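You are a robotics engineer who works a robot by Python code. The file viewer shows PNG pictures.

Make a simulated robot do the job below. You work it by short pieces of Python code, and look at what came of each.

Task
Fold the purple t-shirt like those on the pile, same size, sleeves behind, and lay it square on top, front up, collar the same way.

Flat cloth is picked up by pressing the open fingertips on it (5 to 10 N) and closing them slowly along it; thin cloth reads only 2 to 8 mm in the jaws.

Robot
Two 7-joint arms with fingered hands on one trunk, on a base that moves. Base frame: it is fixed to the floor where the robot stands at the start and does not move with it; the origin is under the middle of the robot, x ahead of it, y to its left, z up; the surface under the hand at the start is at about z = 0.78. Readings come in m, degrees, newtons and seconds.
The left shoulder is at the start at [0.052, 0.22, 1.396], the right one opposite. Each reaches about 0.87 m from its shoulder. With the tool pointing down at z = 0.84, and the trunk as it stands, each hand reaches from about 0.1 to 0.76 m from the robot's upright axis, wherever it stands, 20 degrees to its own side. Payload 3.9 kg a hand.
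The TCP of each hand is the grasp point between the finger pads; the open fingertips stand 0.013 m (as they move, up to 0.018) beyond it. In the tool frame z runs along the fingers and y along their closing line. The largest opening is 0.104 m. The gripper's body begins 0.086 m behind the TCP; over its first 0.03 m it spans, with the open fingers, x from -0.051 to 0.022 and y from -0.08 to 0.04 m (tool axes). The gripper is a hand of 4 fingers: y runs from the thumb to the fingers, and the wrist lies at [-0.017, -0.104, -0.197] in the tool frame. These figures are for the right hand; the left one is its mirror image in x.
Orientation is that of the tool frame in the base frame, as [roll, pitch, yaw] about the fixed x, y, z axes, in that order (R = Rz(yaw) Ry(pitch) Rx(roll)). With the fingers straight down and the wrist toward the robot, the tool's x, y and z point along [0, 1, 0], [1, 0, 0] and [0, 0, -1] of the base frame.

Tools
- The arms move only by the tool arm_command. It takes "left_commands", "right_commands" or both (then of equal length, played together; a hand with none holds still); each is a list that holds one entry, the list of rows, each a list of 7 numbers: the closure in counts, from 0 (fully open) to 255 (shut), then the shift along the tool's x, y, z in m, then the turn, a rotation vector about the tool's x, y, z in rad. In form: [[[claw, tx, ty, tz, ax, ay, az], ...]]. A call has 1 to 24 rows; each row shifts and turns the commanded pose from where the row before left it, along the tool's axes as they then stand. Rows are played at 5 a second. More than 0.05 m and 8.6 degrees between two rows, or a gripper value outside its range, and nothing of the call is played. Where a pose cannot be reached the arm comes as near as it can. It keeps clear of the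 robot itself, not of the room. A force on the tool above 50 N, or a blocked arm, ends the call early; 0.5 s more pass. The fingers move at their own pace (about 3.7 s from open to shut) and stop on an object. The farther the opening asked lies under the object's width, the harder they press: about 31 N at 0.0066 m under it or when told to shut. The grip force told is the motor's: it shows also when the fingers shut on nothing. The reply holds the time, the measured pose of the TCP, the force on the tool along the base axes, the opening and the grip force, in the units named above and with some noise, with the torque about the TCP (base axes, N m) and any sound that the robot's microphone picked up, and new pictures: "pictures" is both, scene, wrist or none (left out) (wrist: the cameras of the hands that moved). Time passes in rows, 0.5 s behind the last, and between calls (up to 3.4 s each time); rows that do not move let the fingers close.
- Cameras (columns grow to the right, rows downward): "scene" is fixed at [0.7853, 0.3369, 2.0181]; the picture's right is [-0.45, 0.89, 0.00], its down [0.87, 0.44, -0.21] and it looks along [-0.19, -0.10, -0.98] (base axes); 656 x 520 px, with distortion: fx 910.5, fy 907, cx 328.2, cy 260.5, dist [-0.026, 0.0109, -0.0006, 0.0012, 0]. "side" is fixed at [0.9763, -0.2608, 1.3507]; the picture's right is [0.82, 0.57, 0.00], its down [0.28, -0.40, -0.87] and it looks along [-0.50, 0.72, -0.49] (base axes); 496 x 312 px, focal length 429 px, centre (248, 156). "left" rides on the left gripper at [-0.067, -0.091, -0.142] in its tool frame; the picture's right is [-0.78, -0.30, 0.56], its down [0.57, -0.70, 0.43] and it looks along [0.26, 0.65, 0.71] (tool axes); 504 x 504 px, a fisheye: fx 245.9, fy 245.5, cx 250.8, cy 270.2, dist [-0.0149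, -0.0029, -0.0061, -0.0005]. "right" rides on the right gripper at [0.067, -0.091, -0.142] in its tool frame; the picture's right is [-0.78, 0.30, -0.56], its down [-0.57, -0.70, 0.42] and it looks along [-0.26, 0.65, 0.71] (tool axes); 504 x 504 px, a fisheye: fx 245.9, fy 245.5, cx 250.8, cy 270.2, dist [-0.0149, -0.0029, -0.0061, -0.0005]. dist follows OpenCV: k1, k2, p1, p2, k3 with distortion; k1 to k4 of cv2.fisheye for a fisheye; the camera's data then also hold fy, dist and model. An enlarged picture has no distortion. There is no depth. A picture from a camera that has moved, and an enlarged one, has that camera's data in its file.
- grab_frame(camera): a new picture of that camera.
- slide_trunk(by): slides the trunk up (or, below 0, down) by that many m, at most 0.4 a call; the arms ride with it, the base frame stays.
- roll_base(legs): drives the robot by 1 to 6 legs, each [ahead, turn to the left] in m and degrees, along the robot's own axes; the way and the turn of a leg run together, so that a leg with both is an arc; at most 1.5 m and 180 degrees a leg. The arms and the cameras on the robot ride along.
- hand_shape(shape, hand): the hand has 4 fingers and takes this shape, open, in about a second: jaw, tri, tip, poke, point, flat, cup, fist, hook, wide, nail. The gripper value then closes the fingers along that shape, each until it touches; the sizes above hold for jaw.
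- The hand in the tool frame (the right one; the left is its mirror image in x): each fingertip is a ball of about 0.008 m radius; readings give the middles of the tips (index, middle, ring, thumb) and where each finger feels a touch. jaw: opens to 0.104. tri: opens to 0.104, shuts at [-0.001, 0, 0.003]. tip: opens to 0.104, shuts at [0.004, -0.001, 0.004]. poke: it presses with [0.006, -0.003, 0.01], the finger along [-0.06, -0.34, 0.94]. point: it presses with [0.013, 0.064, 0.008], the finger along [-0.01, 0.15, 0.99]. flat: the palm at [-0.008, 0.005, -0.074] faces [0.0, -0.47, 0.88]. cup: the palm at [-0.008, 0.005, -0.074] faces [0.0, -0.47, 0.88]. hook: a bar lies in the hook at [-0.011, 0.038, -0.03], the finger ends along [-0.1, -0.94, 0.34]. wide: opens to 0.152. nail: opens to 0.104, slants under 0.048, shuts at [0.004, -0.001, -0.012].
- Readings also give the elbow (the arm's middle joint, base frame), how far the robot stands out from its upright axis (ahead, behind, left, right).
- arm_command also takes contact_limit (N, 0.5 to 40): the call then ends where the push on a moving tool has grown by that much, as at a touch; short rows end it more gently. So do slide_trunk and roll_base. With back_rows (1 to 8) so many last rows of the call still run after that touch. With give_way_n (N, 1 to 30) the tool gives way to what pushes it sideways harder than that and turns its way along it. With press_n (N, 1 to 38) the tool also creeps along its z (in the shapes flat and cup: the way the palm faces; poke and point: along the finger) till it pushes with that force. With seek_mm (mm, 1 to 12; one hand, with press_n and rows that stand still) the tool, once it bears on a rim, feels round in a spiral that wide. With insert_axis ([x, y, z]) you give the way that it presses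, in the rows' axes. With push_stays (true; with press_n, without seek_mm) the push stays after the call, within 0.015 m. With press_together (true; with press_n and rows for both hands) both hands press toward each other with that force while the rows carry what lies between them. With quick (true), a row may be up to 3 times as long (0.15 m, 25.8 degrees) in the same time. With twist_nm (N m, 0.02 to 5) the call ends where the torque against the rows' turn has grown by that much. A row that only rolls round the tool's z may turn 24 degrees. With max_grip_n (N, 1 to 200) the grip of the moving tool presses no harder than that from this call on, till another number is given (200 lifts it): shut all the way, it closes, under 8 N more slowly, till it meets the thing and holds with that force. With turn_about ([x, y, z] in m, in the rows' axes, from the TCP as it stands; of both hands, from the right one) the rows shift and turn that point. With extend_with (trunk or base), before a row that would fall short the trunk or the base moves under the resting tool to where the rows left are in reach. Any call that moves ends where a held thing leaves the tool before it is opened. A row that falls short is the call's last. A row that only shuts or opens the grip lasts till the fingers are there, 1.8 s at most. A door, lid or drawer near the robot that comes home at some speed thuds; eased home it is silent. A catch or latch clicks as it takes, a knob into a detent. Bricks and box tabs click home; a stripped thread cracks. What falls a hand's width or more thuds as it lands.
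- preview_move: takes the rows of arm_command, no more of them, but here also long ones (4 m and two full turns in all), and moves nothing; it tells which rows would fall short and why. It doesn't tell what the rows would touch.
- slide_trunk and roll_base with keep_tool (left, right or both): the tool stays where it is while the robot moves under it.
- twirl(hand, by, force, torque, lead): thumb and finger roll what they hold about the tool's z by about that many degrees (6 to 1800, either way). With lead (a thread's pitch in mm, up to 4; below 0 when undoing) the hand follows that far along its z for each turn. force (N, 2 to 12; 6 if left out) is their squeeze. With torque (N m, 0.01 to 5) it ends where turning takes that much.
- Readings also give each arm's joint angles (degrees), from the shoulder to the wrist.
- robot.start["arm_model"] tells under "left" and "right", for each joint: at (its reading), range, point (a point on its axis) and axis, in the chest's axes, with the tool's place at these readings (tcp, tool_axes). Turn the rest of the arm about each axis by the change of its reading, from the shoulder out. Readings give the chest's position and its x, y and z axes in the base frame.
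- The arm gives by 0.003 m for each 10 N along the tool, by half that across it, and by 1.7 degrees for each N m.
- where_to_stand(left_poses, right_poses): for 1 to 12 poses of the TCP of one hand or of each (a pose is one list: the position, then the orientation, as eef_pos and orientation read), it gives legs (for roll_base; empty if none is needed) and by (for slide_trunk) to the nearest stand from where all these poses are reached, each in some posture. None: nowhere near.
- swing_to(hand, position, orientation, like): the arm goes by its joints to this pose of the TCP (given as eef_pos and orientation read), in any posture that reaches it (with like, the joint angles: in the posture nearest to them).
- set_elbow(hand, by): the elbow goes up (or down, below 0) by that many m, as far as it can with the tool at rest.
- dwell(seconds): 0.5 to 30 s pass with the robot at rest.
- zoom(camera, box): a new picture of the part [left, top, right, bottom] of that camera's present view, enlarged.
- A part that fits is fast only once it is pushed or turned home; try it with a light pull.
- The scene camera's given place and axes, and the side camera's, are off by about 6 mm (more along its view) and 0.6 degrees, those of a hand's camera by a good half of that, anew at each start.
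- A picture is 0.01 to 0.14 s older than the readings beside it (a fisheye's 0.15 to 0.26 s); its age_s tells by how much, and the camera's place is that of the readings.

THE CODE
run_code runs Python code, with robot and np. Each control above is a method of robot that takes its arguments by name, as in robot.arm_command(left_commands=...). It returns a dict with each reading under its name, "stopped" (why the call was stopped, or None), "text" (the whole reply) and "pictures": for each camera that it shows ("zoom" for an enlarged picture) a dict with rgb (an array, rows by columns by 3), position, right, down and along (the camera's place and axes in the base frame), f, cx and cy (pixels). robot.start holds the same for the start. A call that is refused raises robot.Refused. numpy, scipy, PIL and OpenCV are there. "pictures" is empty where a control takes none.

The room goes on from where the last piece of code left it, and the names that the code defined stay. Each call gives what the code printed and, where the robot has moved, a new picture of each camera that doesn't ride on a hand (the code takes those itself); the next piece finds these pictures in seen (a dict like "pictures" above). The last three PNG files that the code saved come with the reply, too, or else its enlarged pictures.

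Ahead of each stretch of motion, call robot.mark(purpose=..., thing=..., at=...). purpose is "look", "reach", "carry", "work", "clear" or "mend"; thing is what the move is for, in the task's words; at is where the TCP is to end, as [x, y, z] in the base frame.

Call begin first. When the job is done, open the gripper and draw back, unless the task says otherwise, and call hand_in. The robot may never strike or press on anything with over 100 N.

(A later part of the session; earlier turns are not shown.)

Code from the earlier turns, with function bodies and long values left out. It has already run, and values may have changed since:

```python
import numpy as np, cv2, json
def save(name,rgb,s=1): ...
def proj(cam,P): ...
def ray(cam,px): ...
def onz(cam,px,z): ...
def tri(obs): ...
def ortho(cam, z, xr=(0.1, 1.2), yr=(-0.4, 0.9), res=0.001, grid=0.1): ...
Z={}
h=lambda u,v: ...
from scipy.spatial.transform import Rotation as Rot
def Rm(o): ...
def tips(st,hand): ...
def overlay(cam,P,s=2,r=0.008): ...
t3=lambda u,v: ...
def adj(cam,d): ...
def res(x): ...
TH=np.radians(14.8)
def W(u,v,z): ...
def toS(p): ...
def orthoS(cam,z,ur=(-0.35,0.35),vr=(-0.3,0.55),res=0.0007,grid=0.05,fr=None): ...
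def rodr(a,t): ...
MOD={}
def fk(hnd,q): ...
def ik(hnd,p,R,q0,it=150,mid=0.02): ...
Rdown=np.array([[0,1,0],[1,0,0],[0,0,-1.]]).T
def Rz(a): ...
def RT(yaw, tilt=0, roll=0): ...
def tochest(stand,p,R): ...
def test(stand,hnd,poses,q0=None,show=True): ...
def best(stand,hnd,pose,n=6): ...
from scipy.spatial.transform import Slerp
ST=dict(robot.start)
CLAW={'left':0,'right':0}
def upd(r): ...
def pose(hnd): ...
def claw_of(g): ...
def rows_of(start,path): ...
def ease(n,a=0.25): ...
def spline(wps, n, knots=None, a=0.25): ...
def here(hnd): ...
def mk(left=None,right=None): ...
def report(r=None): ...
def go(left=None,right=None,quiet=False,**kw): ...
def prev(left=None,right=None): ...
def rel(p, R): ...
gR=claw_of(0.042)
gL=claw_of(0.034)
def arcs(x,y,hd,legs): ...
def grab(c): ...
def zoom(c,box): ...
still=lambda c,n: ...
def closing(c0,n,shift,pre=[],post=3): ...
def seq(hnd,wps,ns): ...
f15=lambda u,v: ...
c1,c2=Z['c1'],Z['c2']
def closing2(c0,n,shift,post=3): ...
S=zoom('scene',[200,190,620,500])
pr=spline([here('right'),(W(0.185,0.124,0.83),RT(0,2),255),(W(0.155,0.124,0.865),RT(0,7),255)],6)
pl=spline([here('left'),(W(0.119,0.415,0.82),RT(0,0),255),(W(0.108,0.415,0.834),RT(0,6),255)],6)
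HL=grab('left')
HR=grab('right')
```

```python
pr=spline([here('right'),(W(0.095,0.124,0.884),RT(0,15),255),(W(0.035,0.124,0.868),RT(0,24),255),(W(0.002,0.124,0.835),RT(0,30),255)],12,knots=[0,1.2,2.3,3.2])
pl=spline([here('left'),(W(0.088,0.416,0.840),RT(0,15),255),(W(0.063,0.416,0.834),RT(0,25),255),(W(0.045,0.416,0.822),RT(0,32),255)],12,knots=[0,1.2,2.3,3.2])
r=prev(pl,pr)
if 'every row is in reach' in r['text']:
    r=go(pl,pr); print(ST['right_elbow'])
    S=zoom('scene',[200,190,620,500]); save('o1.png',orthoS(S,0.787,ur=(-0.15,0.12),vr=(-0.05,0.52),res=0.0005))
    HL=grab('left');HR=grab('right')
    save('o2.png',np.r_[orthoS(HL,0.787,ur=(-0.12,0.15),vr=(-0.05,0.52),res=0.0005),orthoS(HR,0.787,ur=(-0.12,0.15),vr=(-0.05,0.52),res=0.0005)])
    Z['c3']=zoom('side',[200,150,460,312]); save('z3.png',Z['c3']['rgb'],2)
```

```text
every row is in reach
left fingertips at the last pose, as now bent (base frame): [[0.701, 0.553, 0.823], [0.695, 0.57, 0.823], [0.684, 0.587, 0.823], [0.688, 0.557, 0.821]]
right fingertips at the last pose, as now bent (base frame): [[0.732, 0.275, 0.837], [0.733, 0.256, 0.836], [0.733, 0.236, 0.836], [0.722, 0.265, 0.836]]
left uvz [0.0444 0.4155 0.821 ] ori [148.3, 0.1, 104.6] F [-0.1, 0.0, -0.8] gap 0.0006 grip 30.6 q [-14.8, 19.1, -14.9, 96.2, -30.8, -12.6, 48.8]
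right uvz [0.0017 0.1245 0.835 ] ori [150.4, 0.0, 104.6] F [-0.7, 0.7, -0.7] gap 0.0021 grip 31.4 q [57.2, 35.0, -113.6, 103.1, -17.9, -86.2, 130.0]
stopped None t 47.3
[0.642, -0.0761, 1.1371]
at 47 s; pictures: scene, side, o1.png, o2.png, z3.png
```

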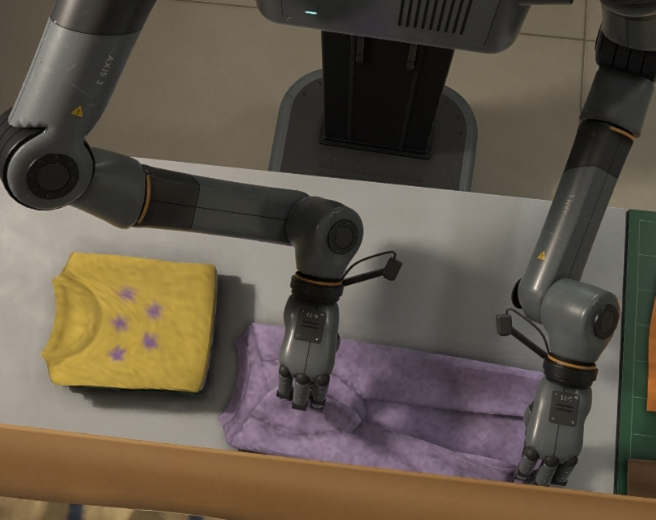

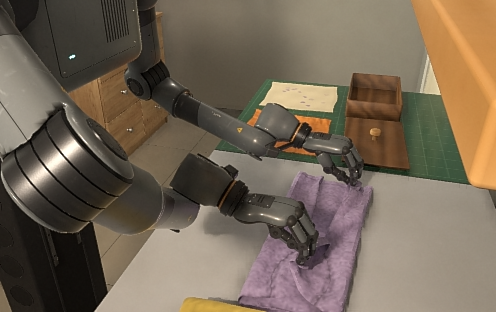

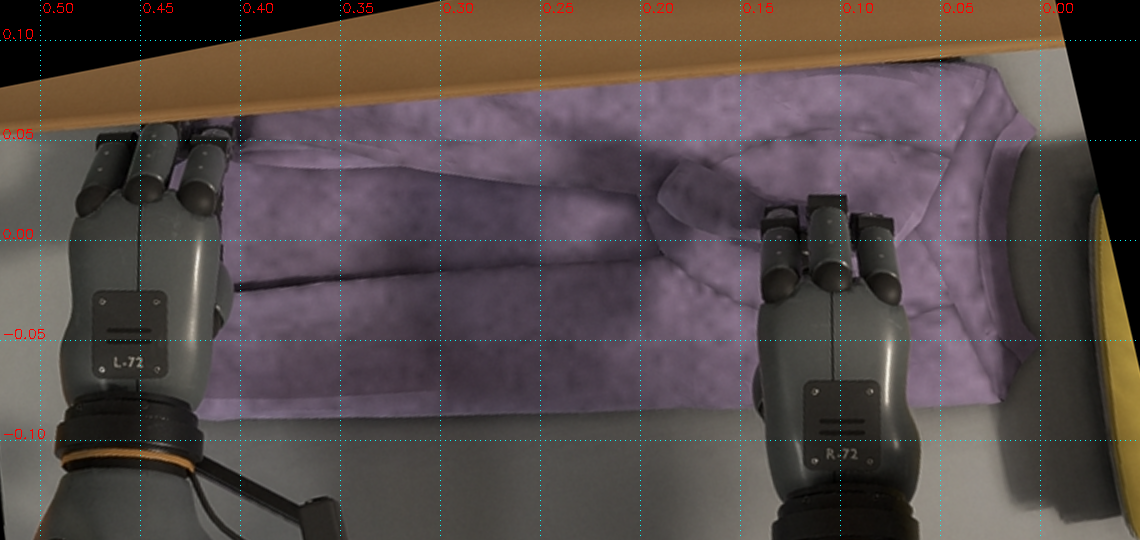

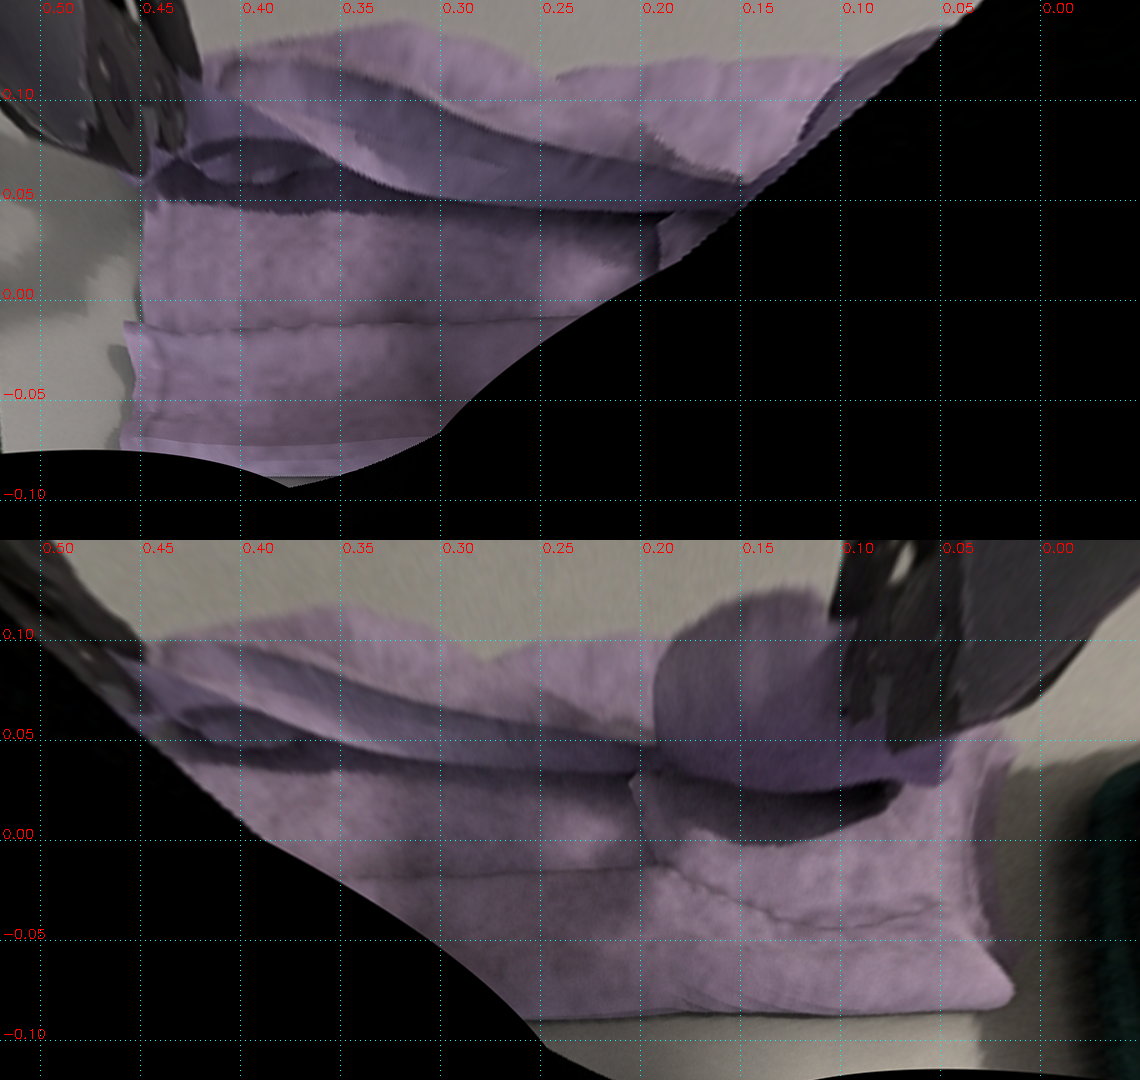

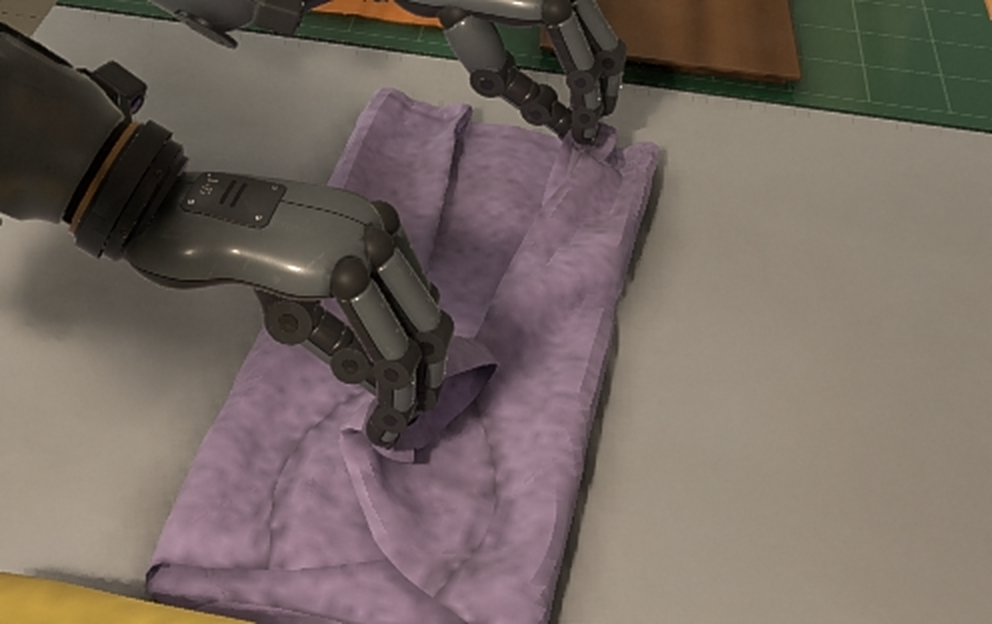

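```python
c=Z['c3']
print('far fold',toS(onz(c,[h(659,150),h(637,235),h(614,310),h(591,410),h(571,510),h(551,605)],0.787)))
print('near fold',toS(onz(c,[h(378,92),h(335,172),h(240,370),h(147,572)],0.79)))
Z['c1']=zoom('left',[200,200,400,400]); save('z1.png',Z['c1']['rgb'],2)
Z['c4']=zoom('side',[320,165,390,225]); save('z4.png',Z['c4']['rgb'],2)
```

```text
far fold [[0.0943 0.4455 0.787 ]
 [0.0922 0.3514 0.787 ]
 [0.0889 0.2787 0.787 ]
 [0.0885 0.196  0.787 ]
 [0.0895 0.1257 0.787 ]
 [0.0899 0.0674 0.787 ]]
near fold [[-0.0849  0.4468  0.79  ]
 [-0.0862  0.3483  0.79  ]
 [-0.083   0.1602  0.79  ]
 [-0.0791  0.0212  0.79  ]]
at 47 s; pictures: z1.png, z4.png
```

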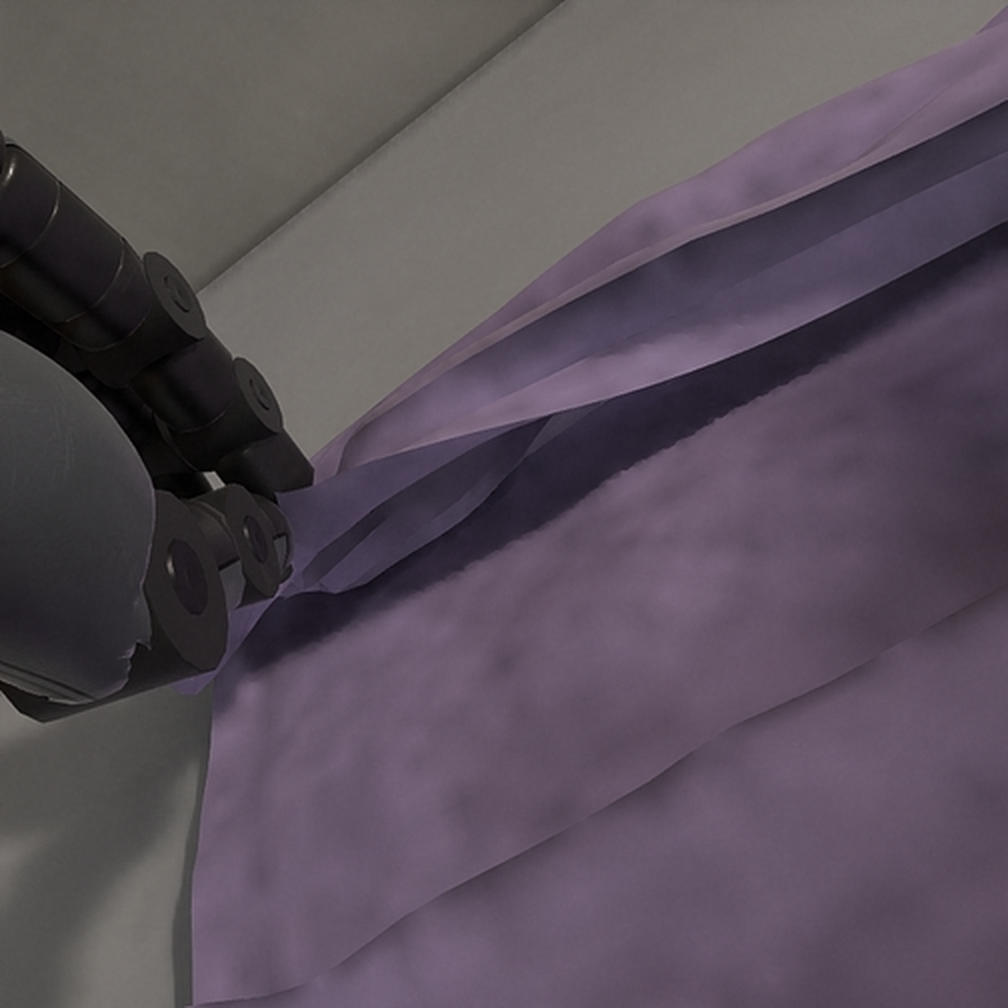

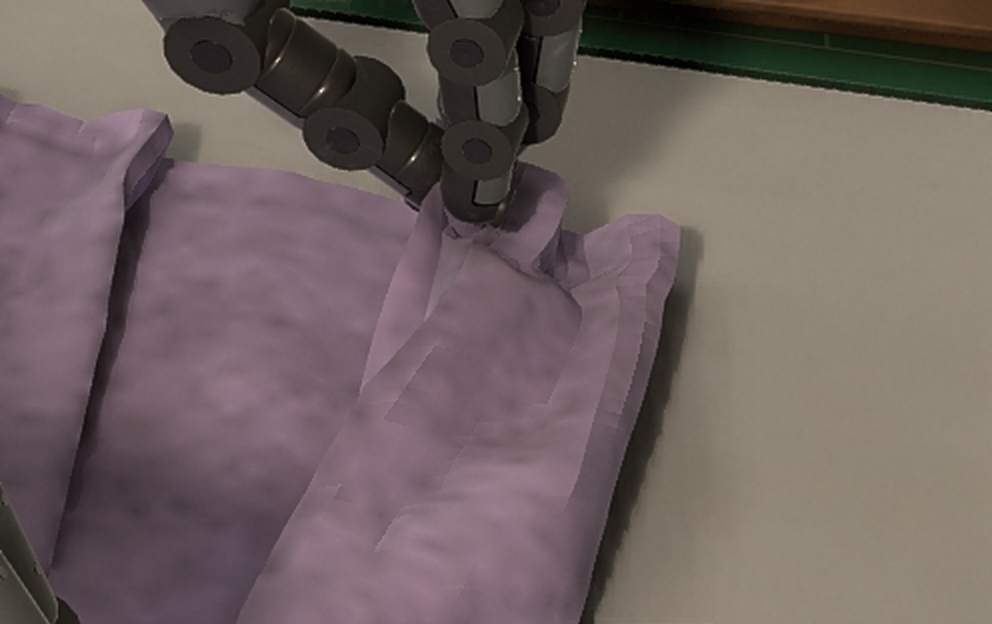

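```python
pr=spline([here('right'),(W(-0.004,0.124,0.824),RT(0,28),255)],4); pl=spline([here('left'),(W(0.027,0.417,0.816),RT(0,30),255)],4)
a=pr[-1]; b=pl[-1]; g5=claw_of(0.05)
pr+=spline([a,(W(-0.002,0.126,0.826),RT(0,-4),g5)],10,a=0.1); pl+=spline([b,(W(0.024,0.417,0.820),RT(0,-4),gR)],10,a=0.1)
r=go(pl,pr)
S=zoom('scene',[200,190,620,500]); save('o1.png',orthoS(S,0.79,ur=(-0.15,0.12),vr=(-0.05,0.52),res=0.0005))
Z['c3']=zoom('side',[220,150,420,312]); save('z3.png',Z['c3']['rgb'],2.5)
HR=grab('right'); HL=grab('left'); save('z2.png',np.concatenate([HL['rgb'],HR['rgb']],1),1.5)
```

```text
left uvz [0.0236 0.4172 0.8204] ori [-176.2, -0.4, 104.9] F [-0.3, 0.1, -0.2] gap 0.0399 grip 0.0 q [5.4, 48.3, -33.6, 107.3, 20.2, -56.8, 42.8]
right uvz [-0.0021  0.1255  0.8261] ori [-176.3, -0.2, 104.9] F [0.0, 0.2, 0.1] gap 0.0481 grip 0.1 q [64.0, 41.4, -103.2, 109.1, 21.8, -66.7, 110.7]
stopped None t 50.6
at 51 s; pictures: scene, side, o1.png, z3.png, z2.png
```

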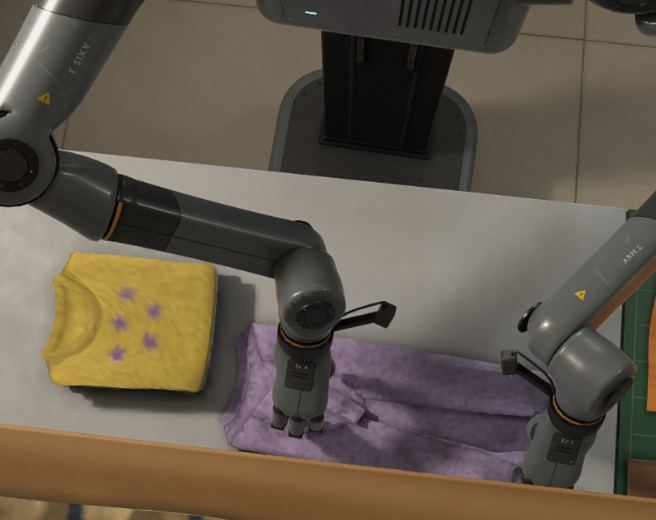

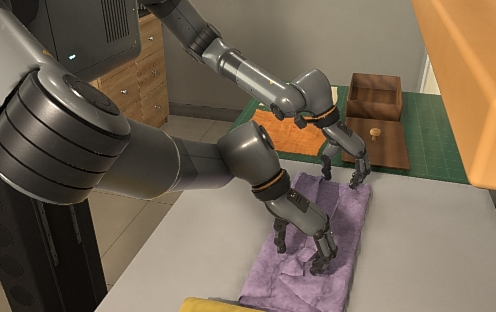

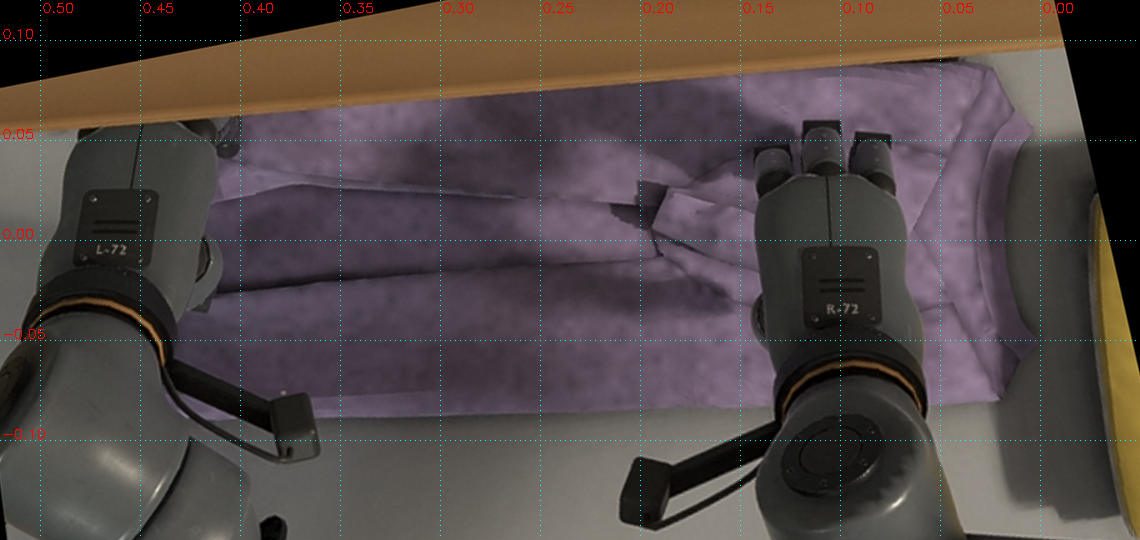

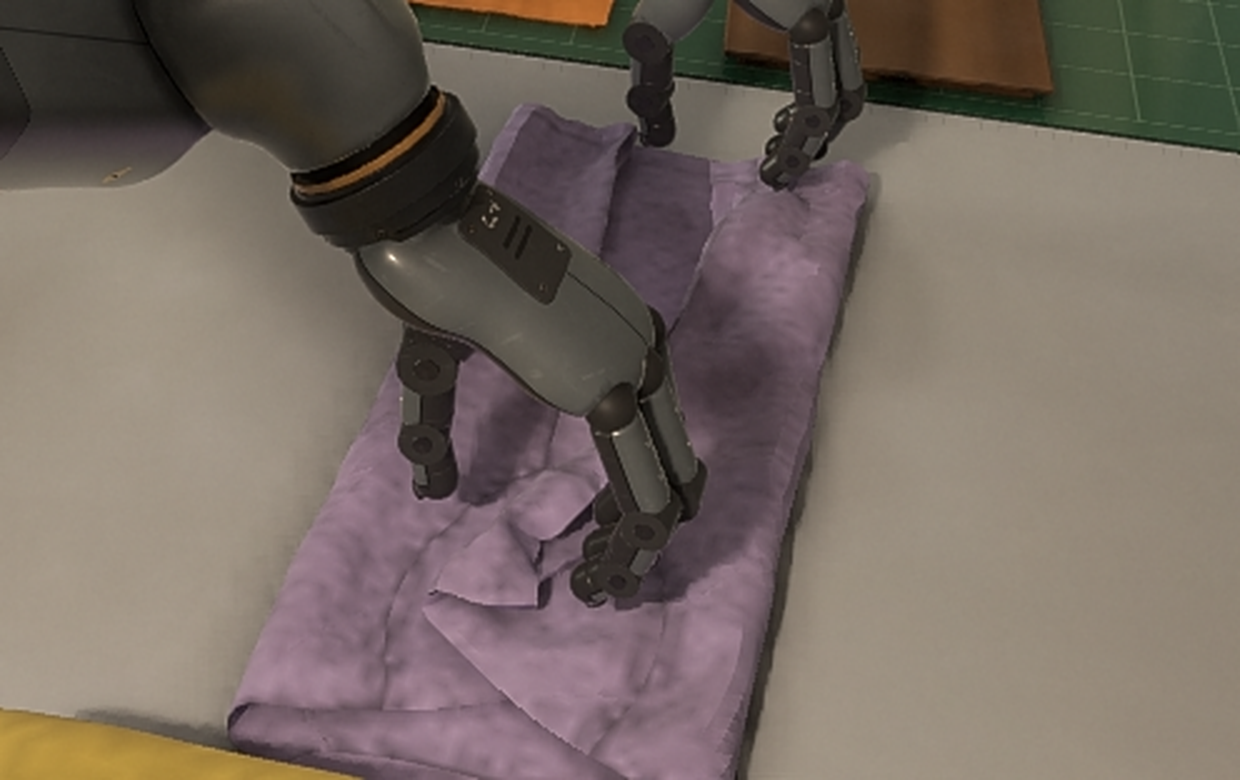

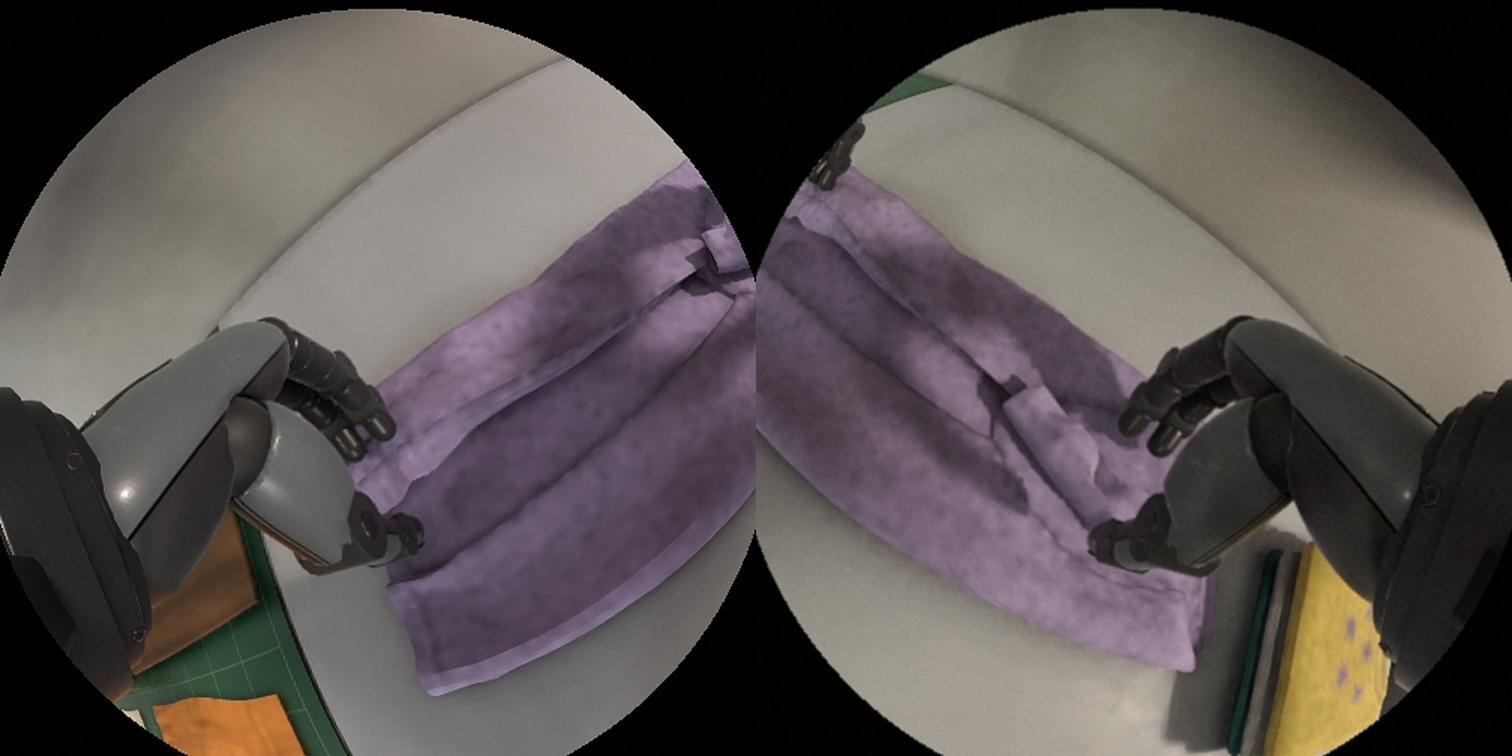

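```python
pr=spline([here('right'),(W(-0.008,0.131,0.8155),RT(0,-8),g5),(W(-0.05,0.131,0.8140),RT(0,-8),g5),(W(-0.085,0.129,0.8135),RT(0,-8),g5)],11,a=0.15)
pl=spline([here('left'),(W(0.018,0.414,0.8135),RT(0,-9),gR),(W(-0.005,0.414,0.812),RT(0,-10),gR),(W(-0.022,0.414,0.813),RT(0,-10),gR)],11,a=0.15)
r=go(pl,pr)
S=zoom('scene',[200,190,620,500]); save('o1.png',orthoS(S,0.79,ur=(-0.15,0.12),vr=(-0.05,0.52),res=0.0005))
Z['c3']=zoom('side',[220,150,420,312]); save('z3.png',Z['c3']['rgb'],2.5)
HR=grab('right'); HL=grab('left'); save('z2.png',np.concatenate([HL['rgb'],HR['rgb']],1),1.5)
```

```text
left uvz [-0.0214  0.4139  0.8122] ori [-170.2, 0.4, 104.9] F [0.1, -0.2, 0.1] gap 0.0401 grip 0.1 q [1.6, 50.8, -33.1, 112.6, 24.1, -61.3, 42.7]
right uvz [-0.0849  0.129   0.8134] ori [-172.1, 0.1, 104.8] F [0.0, 0.3, 0.2] gap 0.0489 grip 0.1 q [61.1, 41.2, -106.4, 118.0, 19.7, -73.4, 115.7]
stopped None t 53.2
at 53 s; pictures: scene, side, o1.png, z3.png, z2.png
```

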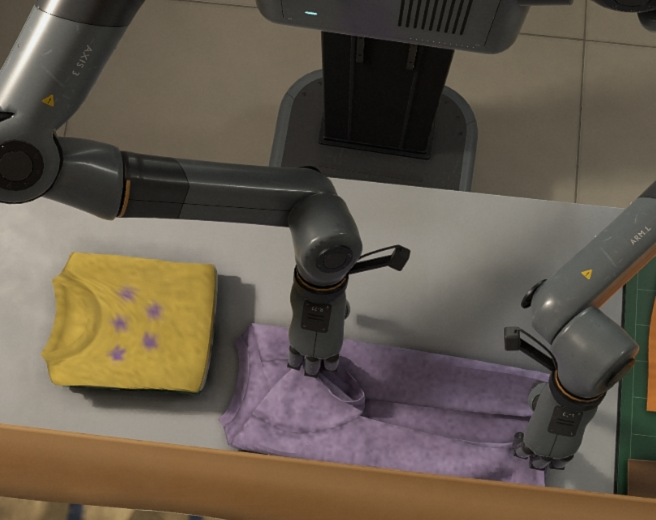

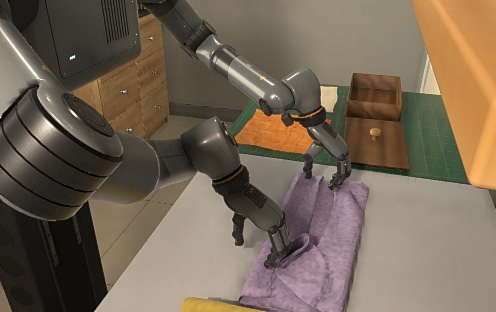

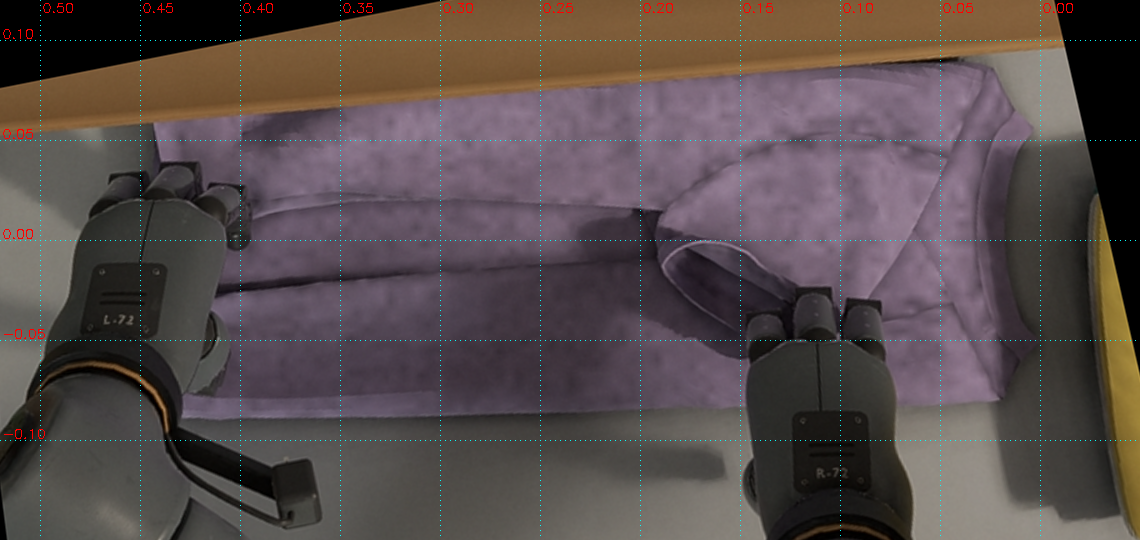

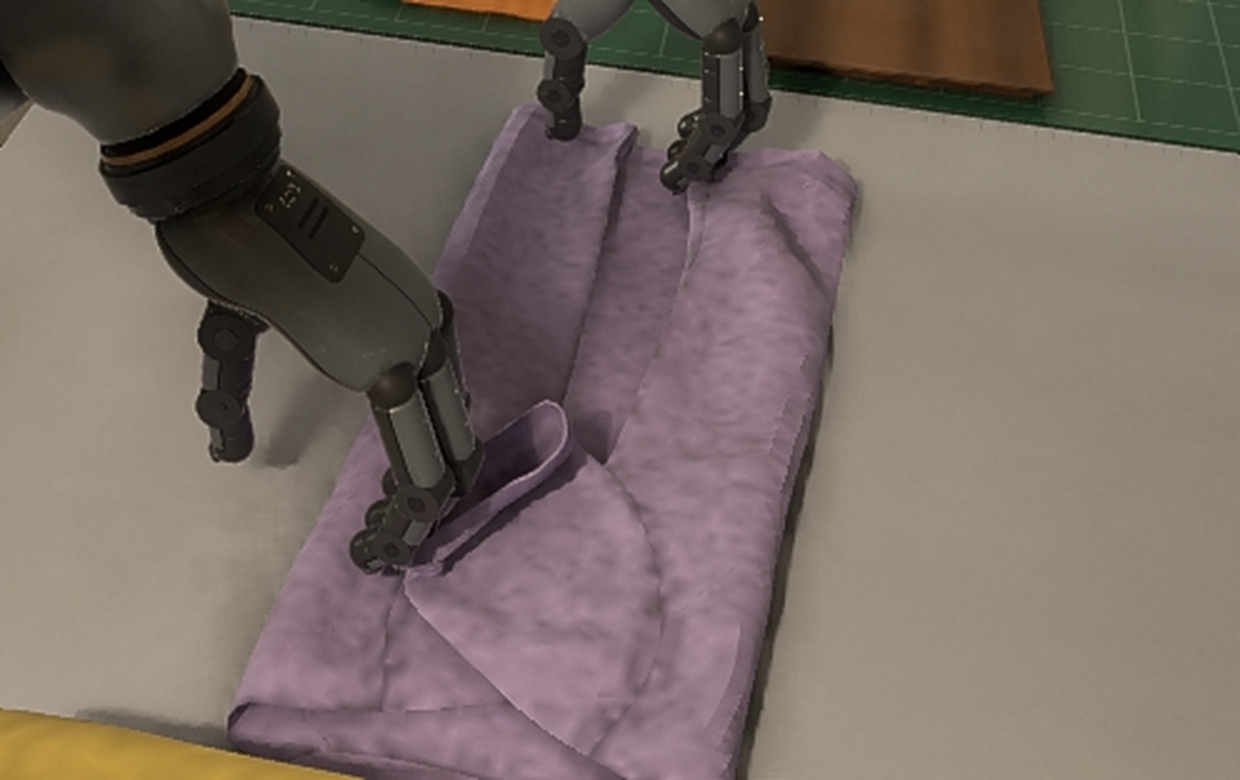

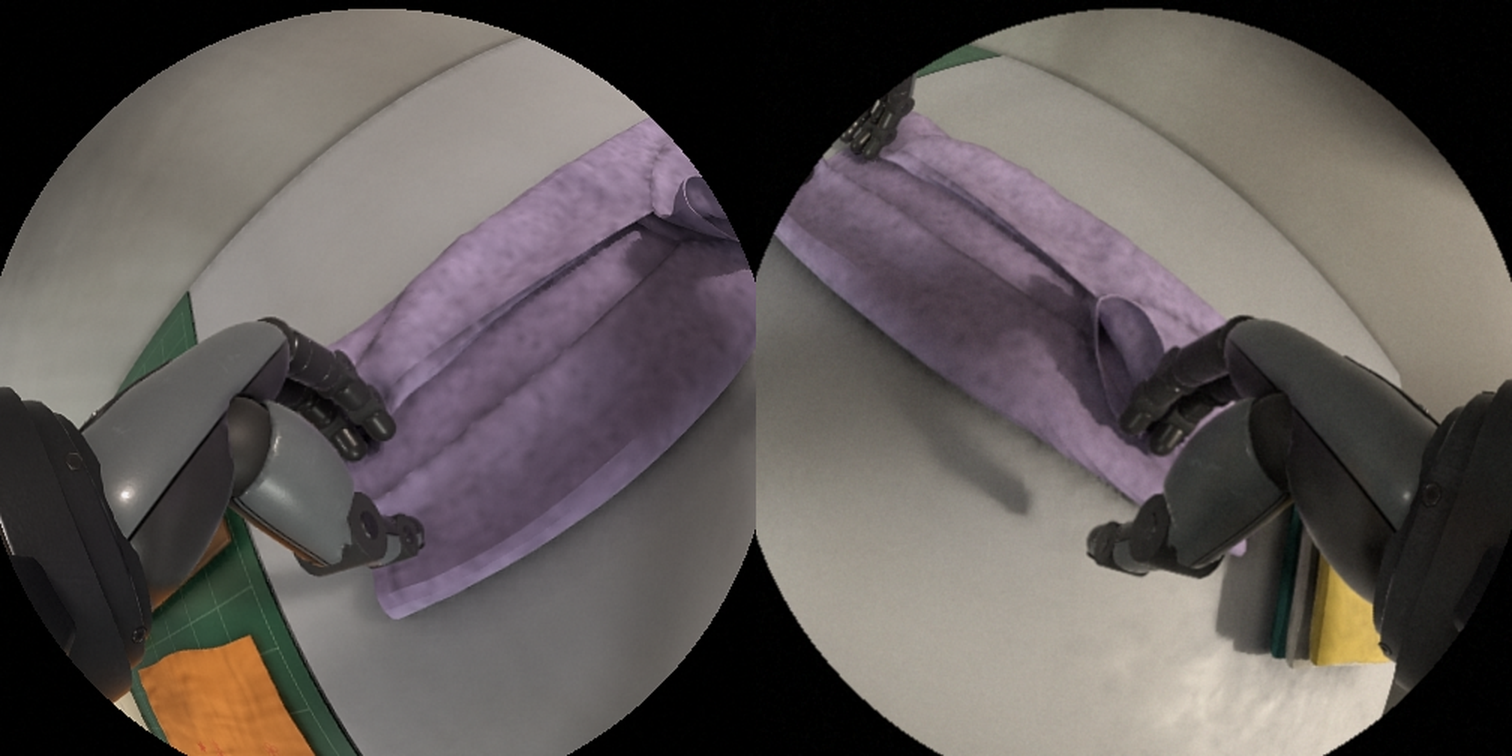

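```python
print(ST['robot x, y, heading'],toS(np.array(ST['chest position'])))
def qnow(hnd): return np.radians(ST[hnd+'_joint angles'])
def chain(stand,hnd,poses,q=None,n=4):
    q=qnow(hnd) if q is None else q; out=[]
    m=MOD[hnd]['rng']; p0,R0=fk(hnd,q)[:2]
    for ps in poses:
        s=stand if len(ps)==5 else ps[5]
        p,R=tochest(s,W(*ps[:3]),RT(*ps[3:5])); S_=Slerp([0,1],Rot.from_matrix([R0,R]))
        for t in np.linspace(0,1,n+1)[1:]: q,e=ik(hnd,p0+(p-p0)*t,S_(t).as_matrix(),q,it=50 if t<1 else 90)
        p0,R0=p,R; mar=np.degrees(np.minimum(q-m[:,0],m[:,1]-q))
        P=fk(hnd,q)[2]; Rb=Rz(np.degrees(TH)+s[2]); el=toS(Rb@P[3]+W(s[0],s[1],s[3])); wr=toS(Rb@P[5]+W(s[0],s[1],s[3]))
        print('  ',hnd[0],ps,'e=%.3f'%e,np.round(np.degrees(q)).astype(int),'mar %d(j%d)'%(mar.min(),mar.argmin()+1),'el',np.round(el,2),'wr',np.round(wr,2))
    return q
su,sv=-0.494,0.132
for hd in (2,22):
    s=(su,sv,hd,1.265); print('heading',hd)
    print(' B'); chain(s,'left',[(0.055,0.42,0.8,-90,0),(0.055,0.24,0.95,-90,-10),(0.055,0.06,0.83,-90,-25)]); chain(s,'right',[(-0.06,0.42,0.8,80,0),(-0.06,0.24,0.95,80,10),(-0.06,0.06,0.83,80,25)])
    print(' A'); chain(s,'left',[(-0.06,0.42,0.8,-80,0),(-0.06,0.24,0.95,-80,-10),(-0.06,0.06,0.83,-80,-25)]); chain(s,'right',[(0.055,0.42,0.8,90,0),(0.055,0.24,0.95,90,10),(0.055,0.06,0.83,90,25),(0.055,0.21,0.8,110,0)])
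    print(' i'); chain(s,'left',[(-0.06,0.42,0.8,60,0),(-0.06,0.24,0.95,45,5),(-0.06,0.06,0.83,30,10),(-0.06,0.21,0.8,60,0)])
```

```text
[0.2413, 0.1457, 17.0] [-0.4946  0.1319  1.2654]
heading 2
 B
   l (0.055, 0.42, 0.8, -90, 0) e=0.000 [ 35  48 -41  70  98 -71 -84] mar 44(j6) el [-0.26  0.54  1.12] wr [0.07 0.52 1.  ]
   l (0.055, 0.24, 0.95, -90, -10) e=0.000 [ 50  46 -51  99  85 -74 -40] mar 41(j6) el [-0.21  0.52  1.16] wr [0.07 0.31 1.16]
   l (0.055, 0.06, 0.83, -90, -25) e=0.000 [ 63   7 -73  60  70 -68 -29] mar 30(j2) el [-0.16  0.32  1.14] wr [0.07 0.07 1.05]
   r (-0.06, 0.42, 0.8, 80, 0) e=0.000 [ 69  -1 -98  66  61 -27  18] mar 21(j2) el [-0.16  0.01  1.15] wr [-0.06  0.31  1.  ]
   r (-0.06, 0.24, 0.95, 80, 10) e=0.000 [ 58  47 -80 121  54 -35  14] mar 23(j4) el [-0.17 -0.23  1.18] wr [-0.07  0.1   1.13]
   r (-0.06, 0.06, 0.83, 80, 25) e=0.000 [  67   65 -120  110   53   24    3] mar 26(j3) el [-0.2  -0.29  1.24] wr [-0.07 -0.12  0.96]
 A
   l (-0.06, 0.42, 0.8, -80, 0) e=0.000 [ 15  69 -42 104  99 -51 -67] mar 40(j4) el [-0.36  0.62  1.15] wr [-0.06  0.53  1.  ]
   l (-0.06, 0.24, 0.95, -80, -10) e=0.000 [ 37  61 -51 128  73 -67 -15] mar 15(j4) el [-0.28  0.59  1.16] wr [-0.06  0.31  1.16]
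   l (-0.06, 0.06, 0.83, -80, -25) e=0.000 [ 54  20 -79  93  56 -71   2] mar 42(j2) el [-0.18  0.4   1.11] wr [-0.05  0.07  1.05]
   r (0.055, 0.42, 0.8, 90, 0) e=0.069 [ 65 -14 -71  27  90 -43 -47] mar 8(j2) el [-0.19  0.06  1.14] wr [0.05 0.27 0.99]
   r (0.055, 0.24, 0.95, 90, 10) e=0.000 [ 53  31 -56  91  85 -54 -34] mar 53(j4) el [-0.16 -0.17  1.13] wr [0.07 0.1  1.13]
   r (0.055, 0.06, 0.83, 90, 25) e=0.000 [ 27  35 -31  77 104 -65 -81] mar 50(j6) el [-0.25 -0.22  1.06] wr [ 0.07 -0.12  0.96]
   r (0.055, 0.21, 0.8, 110, 0) e=0.000 [ 51  12 -53  57  83 -67 -72] mar 34(j2) el [-0.17 -0.08  1.1 ] wr [0.11 0.12 1.  ]
 i
   l (-0.06, 0.42, 0.8, 60, 0) e=0.000 [ -7  24 -31 108 -20 -90  91] mar 25(j6) el [-0.45  0.46  0.99] wr [-0.13  0.34  1.  ]
   l (-0.06, 0.24, 0.95, 45, 5) e=0.000 [  -1   -1  -44  115  -46 -106   69] mar 8(j6) el [-0.41  0.33  0.98] wr [-0.16  0.17  1.14]
   l (-0.06, 0.06, 0.83, 30, 10) e=0.000 [  4 -11 -60  79 -49 -90  89] mar 12(j2) el [-0.4   0.28  0.99] wr [-0.19  0.01  1.01]
   l (-0.06, 0.21, 0.8, 60, 0) e=0.000 [ -2  -6 -42  89 -43 -97  96] mar 17(j2) el [-0.42  0.31  0.98] wr [-0.13  0.13  1.  ]
heading 22
 B
   l (0.055, 0.42, 0.8, -90, 0) e=0.008 [  66    5  -46   13   92  -78 -106] mar 11(j4) el [-0.23  0.42  1.16] wr [0.06 0.52 1.  ]
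   l (0.055, 0.24, 0.95, -90, -10) e=1.008 [ 118  -21  145   21  116 -113 -107] mar 1(j3) el [-0.22  0.27  1.33] wr [0.12 0.18 1.4 ]
   l (0.055, 0.06, 0.83, -90, -25) e=0.650 [  78  -21  145    4  162 -105  -48] mar 1(j3) el [-0.23  0.33  1.16] wr [0.11 0.27 1.1 ]
   r (-0.06, 0.42, 0.8, 80, 0) e=0.000 [ 59  27 -94  87  37 -31  41] mar 50(j2) el [-0.08 -0.01  1.14] wr [-0.06  0.31  1.  ]
   r (-0.06, 0.24, 0.95, 80, 10) e=0.000 [ 43  75 -75 135  36 -28  32] mar 9(j4) el [-0.12 -0.23  1.22] wr [-0.07  0.1   1.13]
   r (-0.06, 0.06, 0.83, 80, 25) e=0.000 [ -7  82 -53 113  12  22  27] mar 30(j4) el [-0.24 -0.31  1.2 ] wr [-0.07 -0.12  0.96]
 A
   l (-0.06, 0.42, 0.8, -80, 0) e=0.000 [ 38  43 -54  87  91 -63 -69] mar 51(j6) el [-0.39  0.58  1.1 ] wr [-0.06  0.53  1.  ]
   l (-0.06, 0.24, 0.95, -80, -10) e=0.000 [ 56  35 -64 110  76 -71 -23] mar 33(j4) el [-0.31  0.55  1.15] wr [-0.06  0.31  1.16]
   l (-0.06, 0.06, 0.83, -80, -25) e=0.000 [ 65  -7 -86  71  65 -67 -10] mar 16(j2) el [-0.24  0.36  1.14] wr [-0.05  0.07  1.05]
   r (0.055, 0.42, 0.8, 90, 0) e=0.000 [ 69  21 -93  61  97 -26 -22] mar 43(j2) el [-0.07  0.05  1.17] wr [0.07 0.32 1.  ]
   r (0.055, 0.24, 0.95, 90, 10) e=0.000 [ 51  68 -65 112  94 -33 -25] mar 32(j4) el [-0.09 -0.2   1.22] wr [0.07 0.1  1.13]
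   r (0.055, 0.06, 0.83, 90, 25) e=0.000 [  2  57 -18  92 120 -54 -84] mar 44(j5) el [-0.22 -0.26  1.1 ] wr [ 0.07 -0.12  0.96]
   r (0.055, 0.21, 0.8, 110, 0) e=0.000 [ 31  41 -44  86  83 -62 -60] mar 52(j6) el [-0.13 -0.13  1.08] wr [0.11 0.12 1.  ]
 i
   l (-0.06, 0.42, 0.8, 60, 0) e=0.000 [ 11  14 -46  93 -20 -88  87] mar 27(j6) el [-0.46  0.44  0.99] wr [-0.13  0.34  1.  ]
   l (-0.06, 0.24, 0.95, 45, 5) e=0.000 [  13   -6  -57  102  -36 -105   72] mar 9(j6) el [-0.42  0.34  0.99] wr [-0.16  0.17  1.14]
   l (-0.06, 0.06, 0.83, 30, 10) e=0.000 [ 13 -20 -75  65 -40 -86  91] mar 3(j2) el [-0.41  0.27  1.01] wr [-0.19  0.01  1.01]
   l (-0.06, 0.21, 0.8, 60, 0) e=0.000 [ 10 -13 -57  74 -35 -95  98] mar 10(j2) el [-0.42  0.3   0.99] wr [-0.13  0.13  1.  ]
at 53 s; pictures: none, as the robot has not moved
```

```python
def nowstand():
    c=toS(np.array(ST['chest position'])); return (c[0],c[1],ST['robot x, y, heading'][2]-np.degrees(TH),c[2])
def emu(stand,p,R):
    pc,Rc=tochest(stand,p,R); s=nowstand(); Rb=Rz(np.degrees(TH)+s[2])
    return Rb@pc+W(s[0],s[1],s[3]),Rb@Rc
def pv(L,Rr):
    kw={}
    for hnd,ps in(('left',L),('right',Rr)):
        if ps: kw[hnd+'_commands']=[rows_of(pose(hnd),[emu(s,p,R)+(255,) for (s,p,R) in ps])]
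    r=robot.preview_move(**kw); print('\n'.join(l for l in r['text'].split('\n') if 'fingertips' not in l)); return r
def pair(stand,c,ang,half,toe,tilt=0):
    # c: middle (u,v,z); ang: way the hands face; left hand on the left of it
    n=Rz(np.degrees(TH)+ang)@np.array([0,1,0.]); m=W(*c)
    Rl=Rz(np.degrees(TH)+ang)@Rot.from_euler('y',-tilt,degrees=True).as_matrix()@Rz(-toe)@Rdown
    Rr=Rz(np.degrees(TH)+ang)@Rot.from_euler('y',-tilt,degrees=True).as_matrix()@Rz(toe)@Rdown
    return (stand,m+half*n,Rl),(stand,m-half*n,Rr)
for hd,cz in [(10,1.3),(25,1.3),(25,1.36)]:
  for toe in (20,35):
    s=(su,sv,hd,cz); print('== pick',hd,cz,toe)
    seqs=[pair(s,(-0.05,0.2,0.95),20,0.12,toe),pair(s,(-0.02,0.2,0.9),60,0.08,toe),pair(s,(0,0.21,0.80),90,0.06,toe),pair(s,(-0.02,0.14,0.95),90,0.06,toe),pair(s,(-0.05,0.1,1.05),80,0.06,toe),pair(s,(-0.08,0.08,1.06),45,0.06,toe)]
    pv([a for a,b in seqs],[b for a,b in seqs])
```

```text
== pick 10 1.3 20
every row is in reach
== pick 10 1.3 35
every row is in reach
== pick 25 1.3 20
every row is in reach
== pick 25 1.3 35
every row is in reach
== pick 25 1.36 20
every row is in reach
== pick 25 1.36 35
every row is in reach
at 53 s; pictures: scene, side
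```

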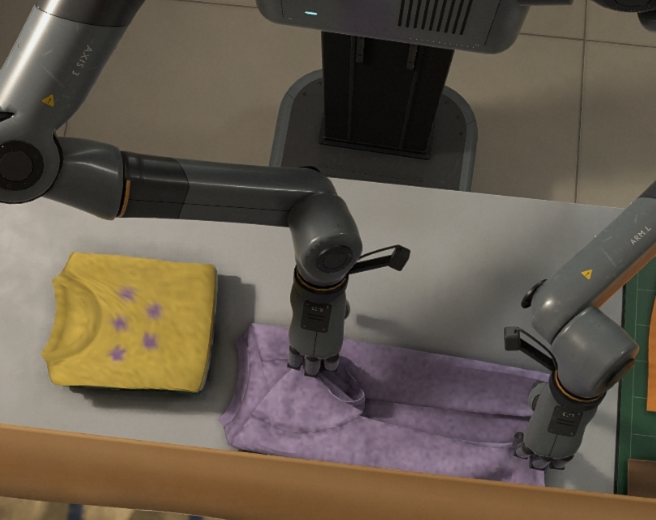

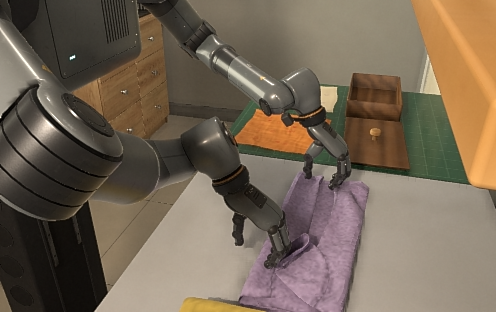

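```python
s=(su,sv,10,1.3)
for half,toe in [(0.02,0),(0.06,0),(0.06,10)]:
    print('== collide test',half,toe)
    seqs=[pair(s,(-0.05,0.2,0.95),20,0.12,toe),pair(s,(-0.02,0.2,0.9),60,0.1,toe),pair(s,(0,0.21,0.80),90,half,toe)]
    pv([a for a,b in seqs],[b for a,b in seqs])
for hd,cz in [(2,1.33),(-15,1.33),(-30,1.33)]:
  for toe in (25,):
    s=(su,sv,hd,cz); print('== place',hd,cz,toe)
    seqs=[pair(s,(-0.05,0.2,0.95),0,0.12,toe),pair(s,(-0.05,0.05,1.06),0,0.06,toe),pair(s,(-0.05,-0.08,1.07),-45,0.06,toe),pair(s,(-0.04,-0.22,1.06),-84,0.06,toe),pair(s,(-0.045,-0.13,1.0),-84,0.06,toe,10),pair(s,(-0.055,-0.04,0.87),-84,0.06,toe,25)]
    pv([a for a,b in seqs],[b for a,b in seqs])
```

```text
== collide test 0.02 0
left hand would fall short: row 3 (row 3: the arm would meet the robot's body; short by 0.058 m and 13.0 degrees; the last pose is in reach with the trunk moved by -0.15 m; with extend_with the robot looks for a place from which the rows are in reach)
right hand would fall short: row 3 (row 3: the arm would meet the other arm; short by 0.042 m and 10.0 degrees; another posture of the arm reaches the last pose; with extend_with the robot looks for a place from which the rows are in reach)
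== collide test 0.06 0
every row is in reach
== collide test 0.06 10
every row is in reach
== place 2 1.33 25
left hand would fall short: row 4, 5 (row 4: the arm would meet the robot's body; short by 0.043 m and 10.0 degrees; another posture of the arm reaches the last pose; with extend_with the robot looks for a place from which the rows are in reach)
right hand would fall short: row 3, 4 (row 3: the arm would meet the robot's body; short by 0.04 m and 15.0 degrees; another posture of the arm reaches the last pose; with extend_with the robot looks for a place from which the rows are in reach)
== place -15 1.33 25
every row is in reach
== place -30 1.33 25
left hand would fall short: row 2, 3, 4, 5, 6 (row 2: joint 2, 4 at its end (1 is at the shoulder); short by 0.125 m and 0.0 degrees; another posture of the arm reaches the last pose; with extend_with the robot looks for a place from which the rows are in reach)
at 53 s; pictures: scene, side
```

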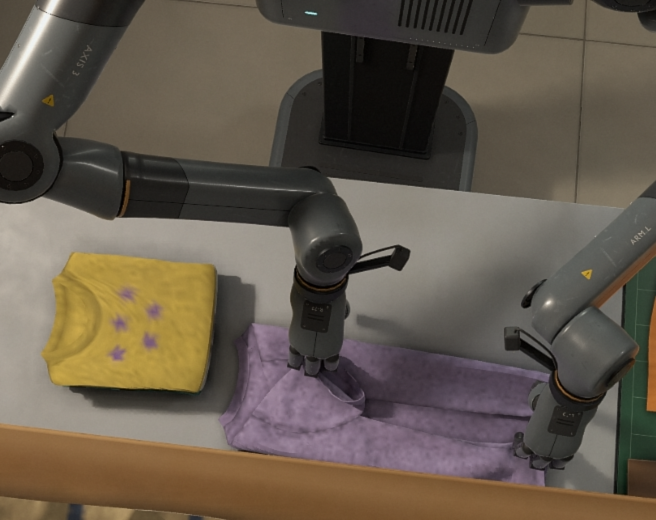

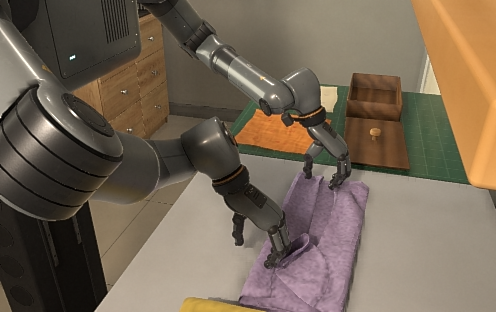

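```python
def one(s,u,v,z,yaw,tilt): return (s,W(u,v,z),RT(yaw,tilt))
for hd in (14,20):
    s=(su,sv,hd,1.265); print('== A',hd)
    L=[one(s,-0.062,0.425,0.88,-85,9),one(s,-0.062,0.425,0.80,-85,9),one(s,-0.062,0.36,0.89,-85,0),one(s,-0.062,0.23,0.94,-85,-10),one(s,-0.062,0.065,0.835,-85,-25),one(s,-0.08,0.1,0.93,-20,0),one(s,-0.07,0.2,0.88,50,0),one(s,-0.06,0.21,0.8,65,0)]
    Rr=[one(s,0.05,0.42,0.88,90,-9),one(s,0.05,0.42,0.80,90,-9),one(s,0.05,0.36,0.89,90,0),one(s,0.05,0.23,0.94,90,10),one(s,0.05,0.065,0.835,90,25),one(s,0.06,0.1,0.9,100,10),one(s,0.06,0.2,0.88,110,0),one(s,0.06,0.21,0.8,115,0)]
    pv(L,Rr)
```

```text
== A 14
every row is in reach
== A 20
every row is in reach
at 53 s; pictures: scene, side
```

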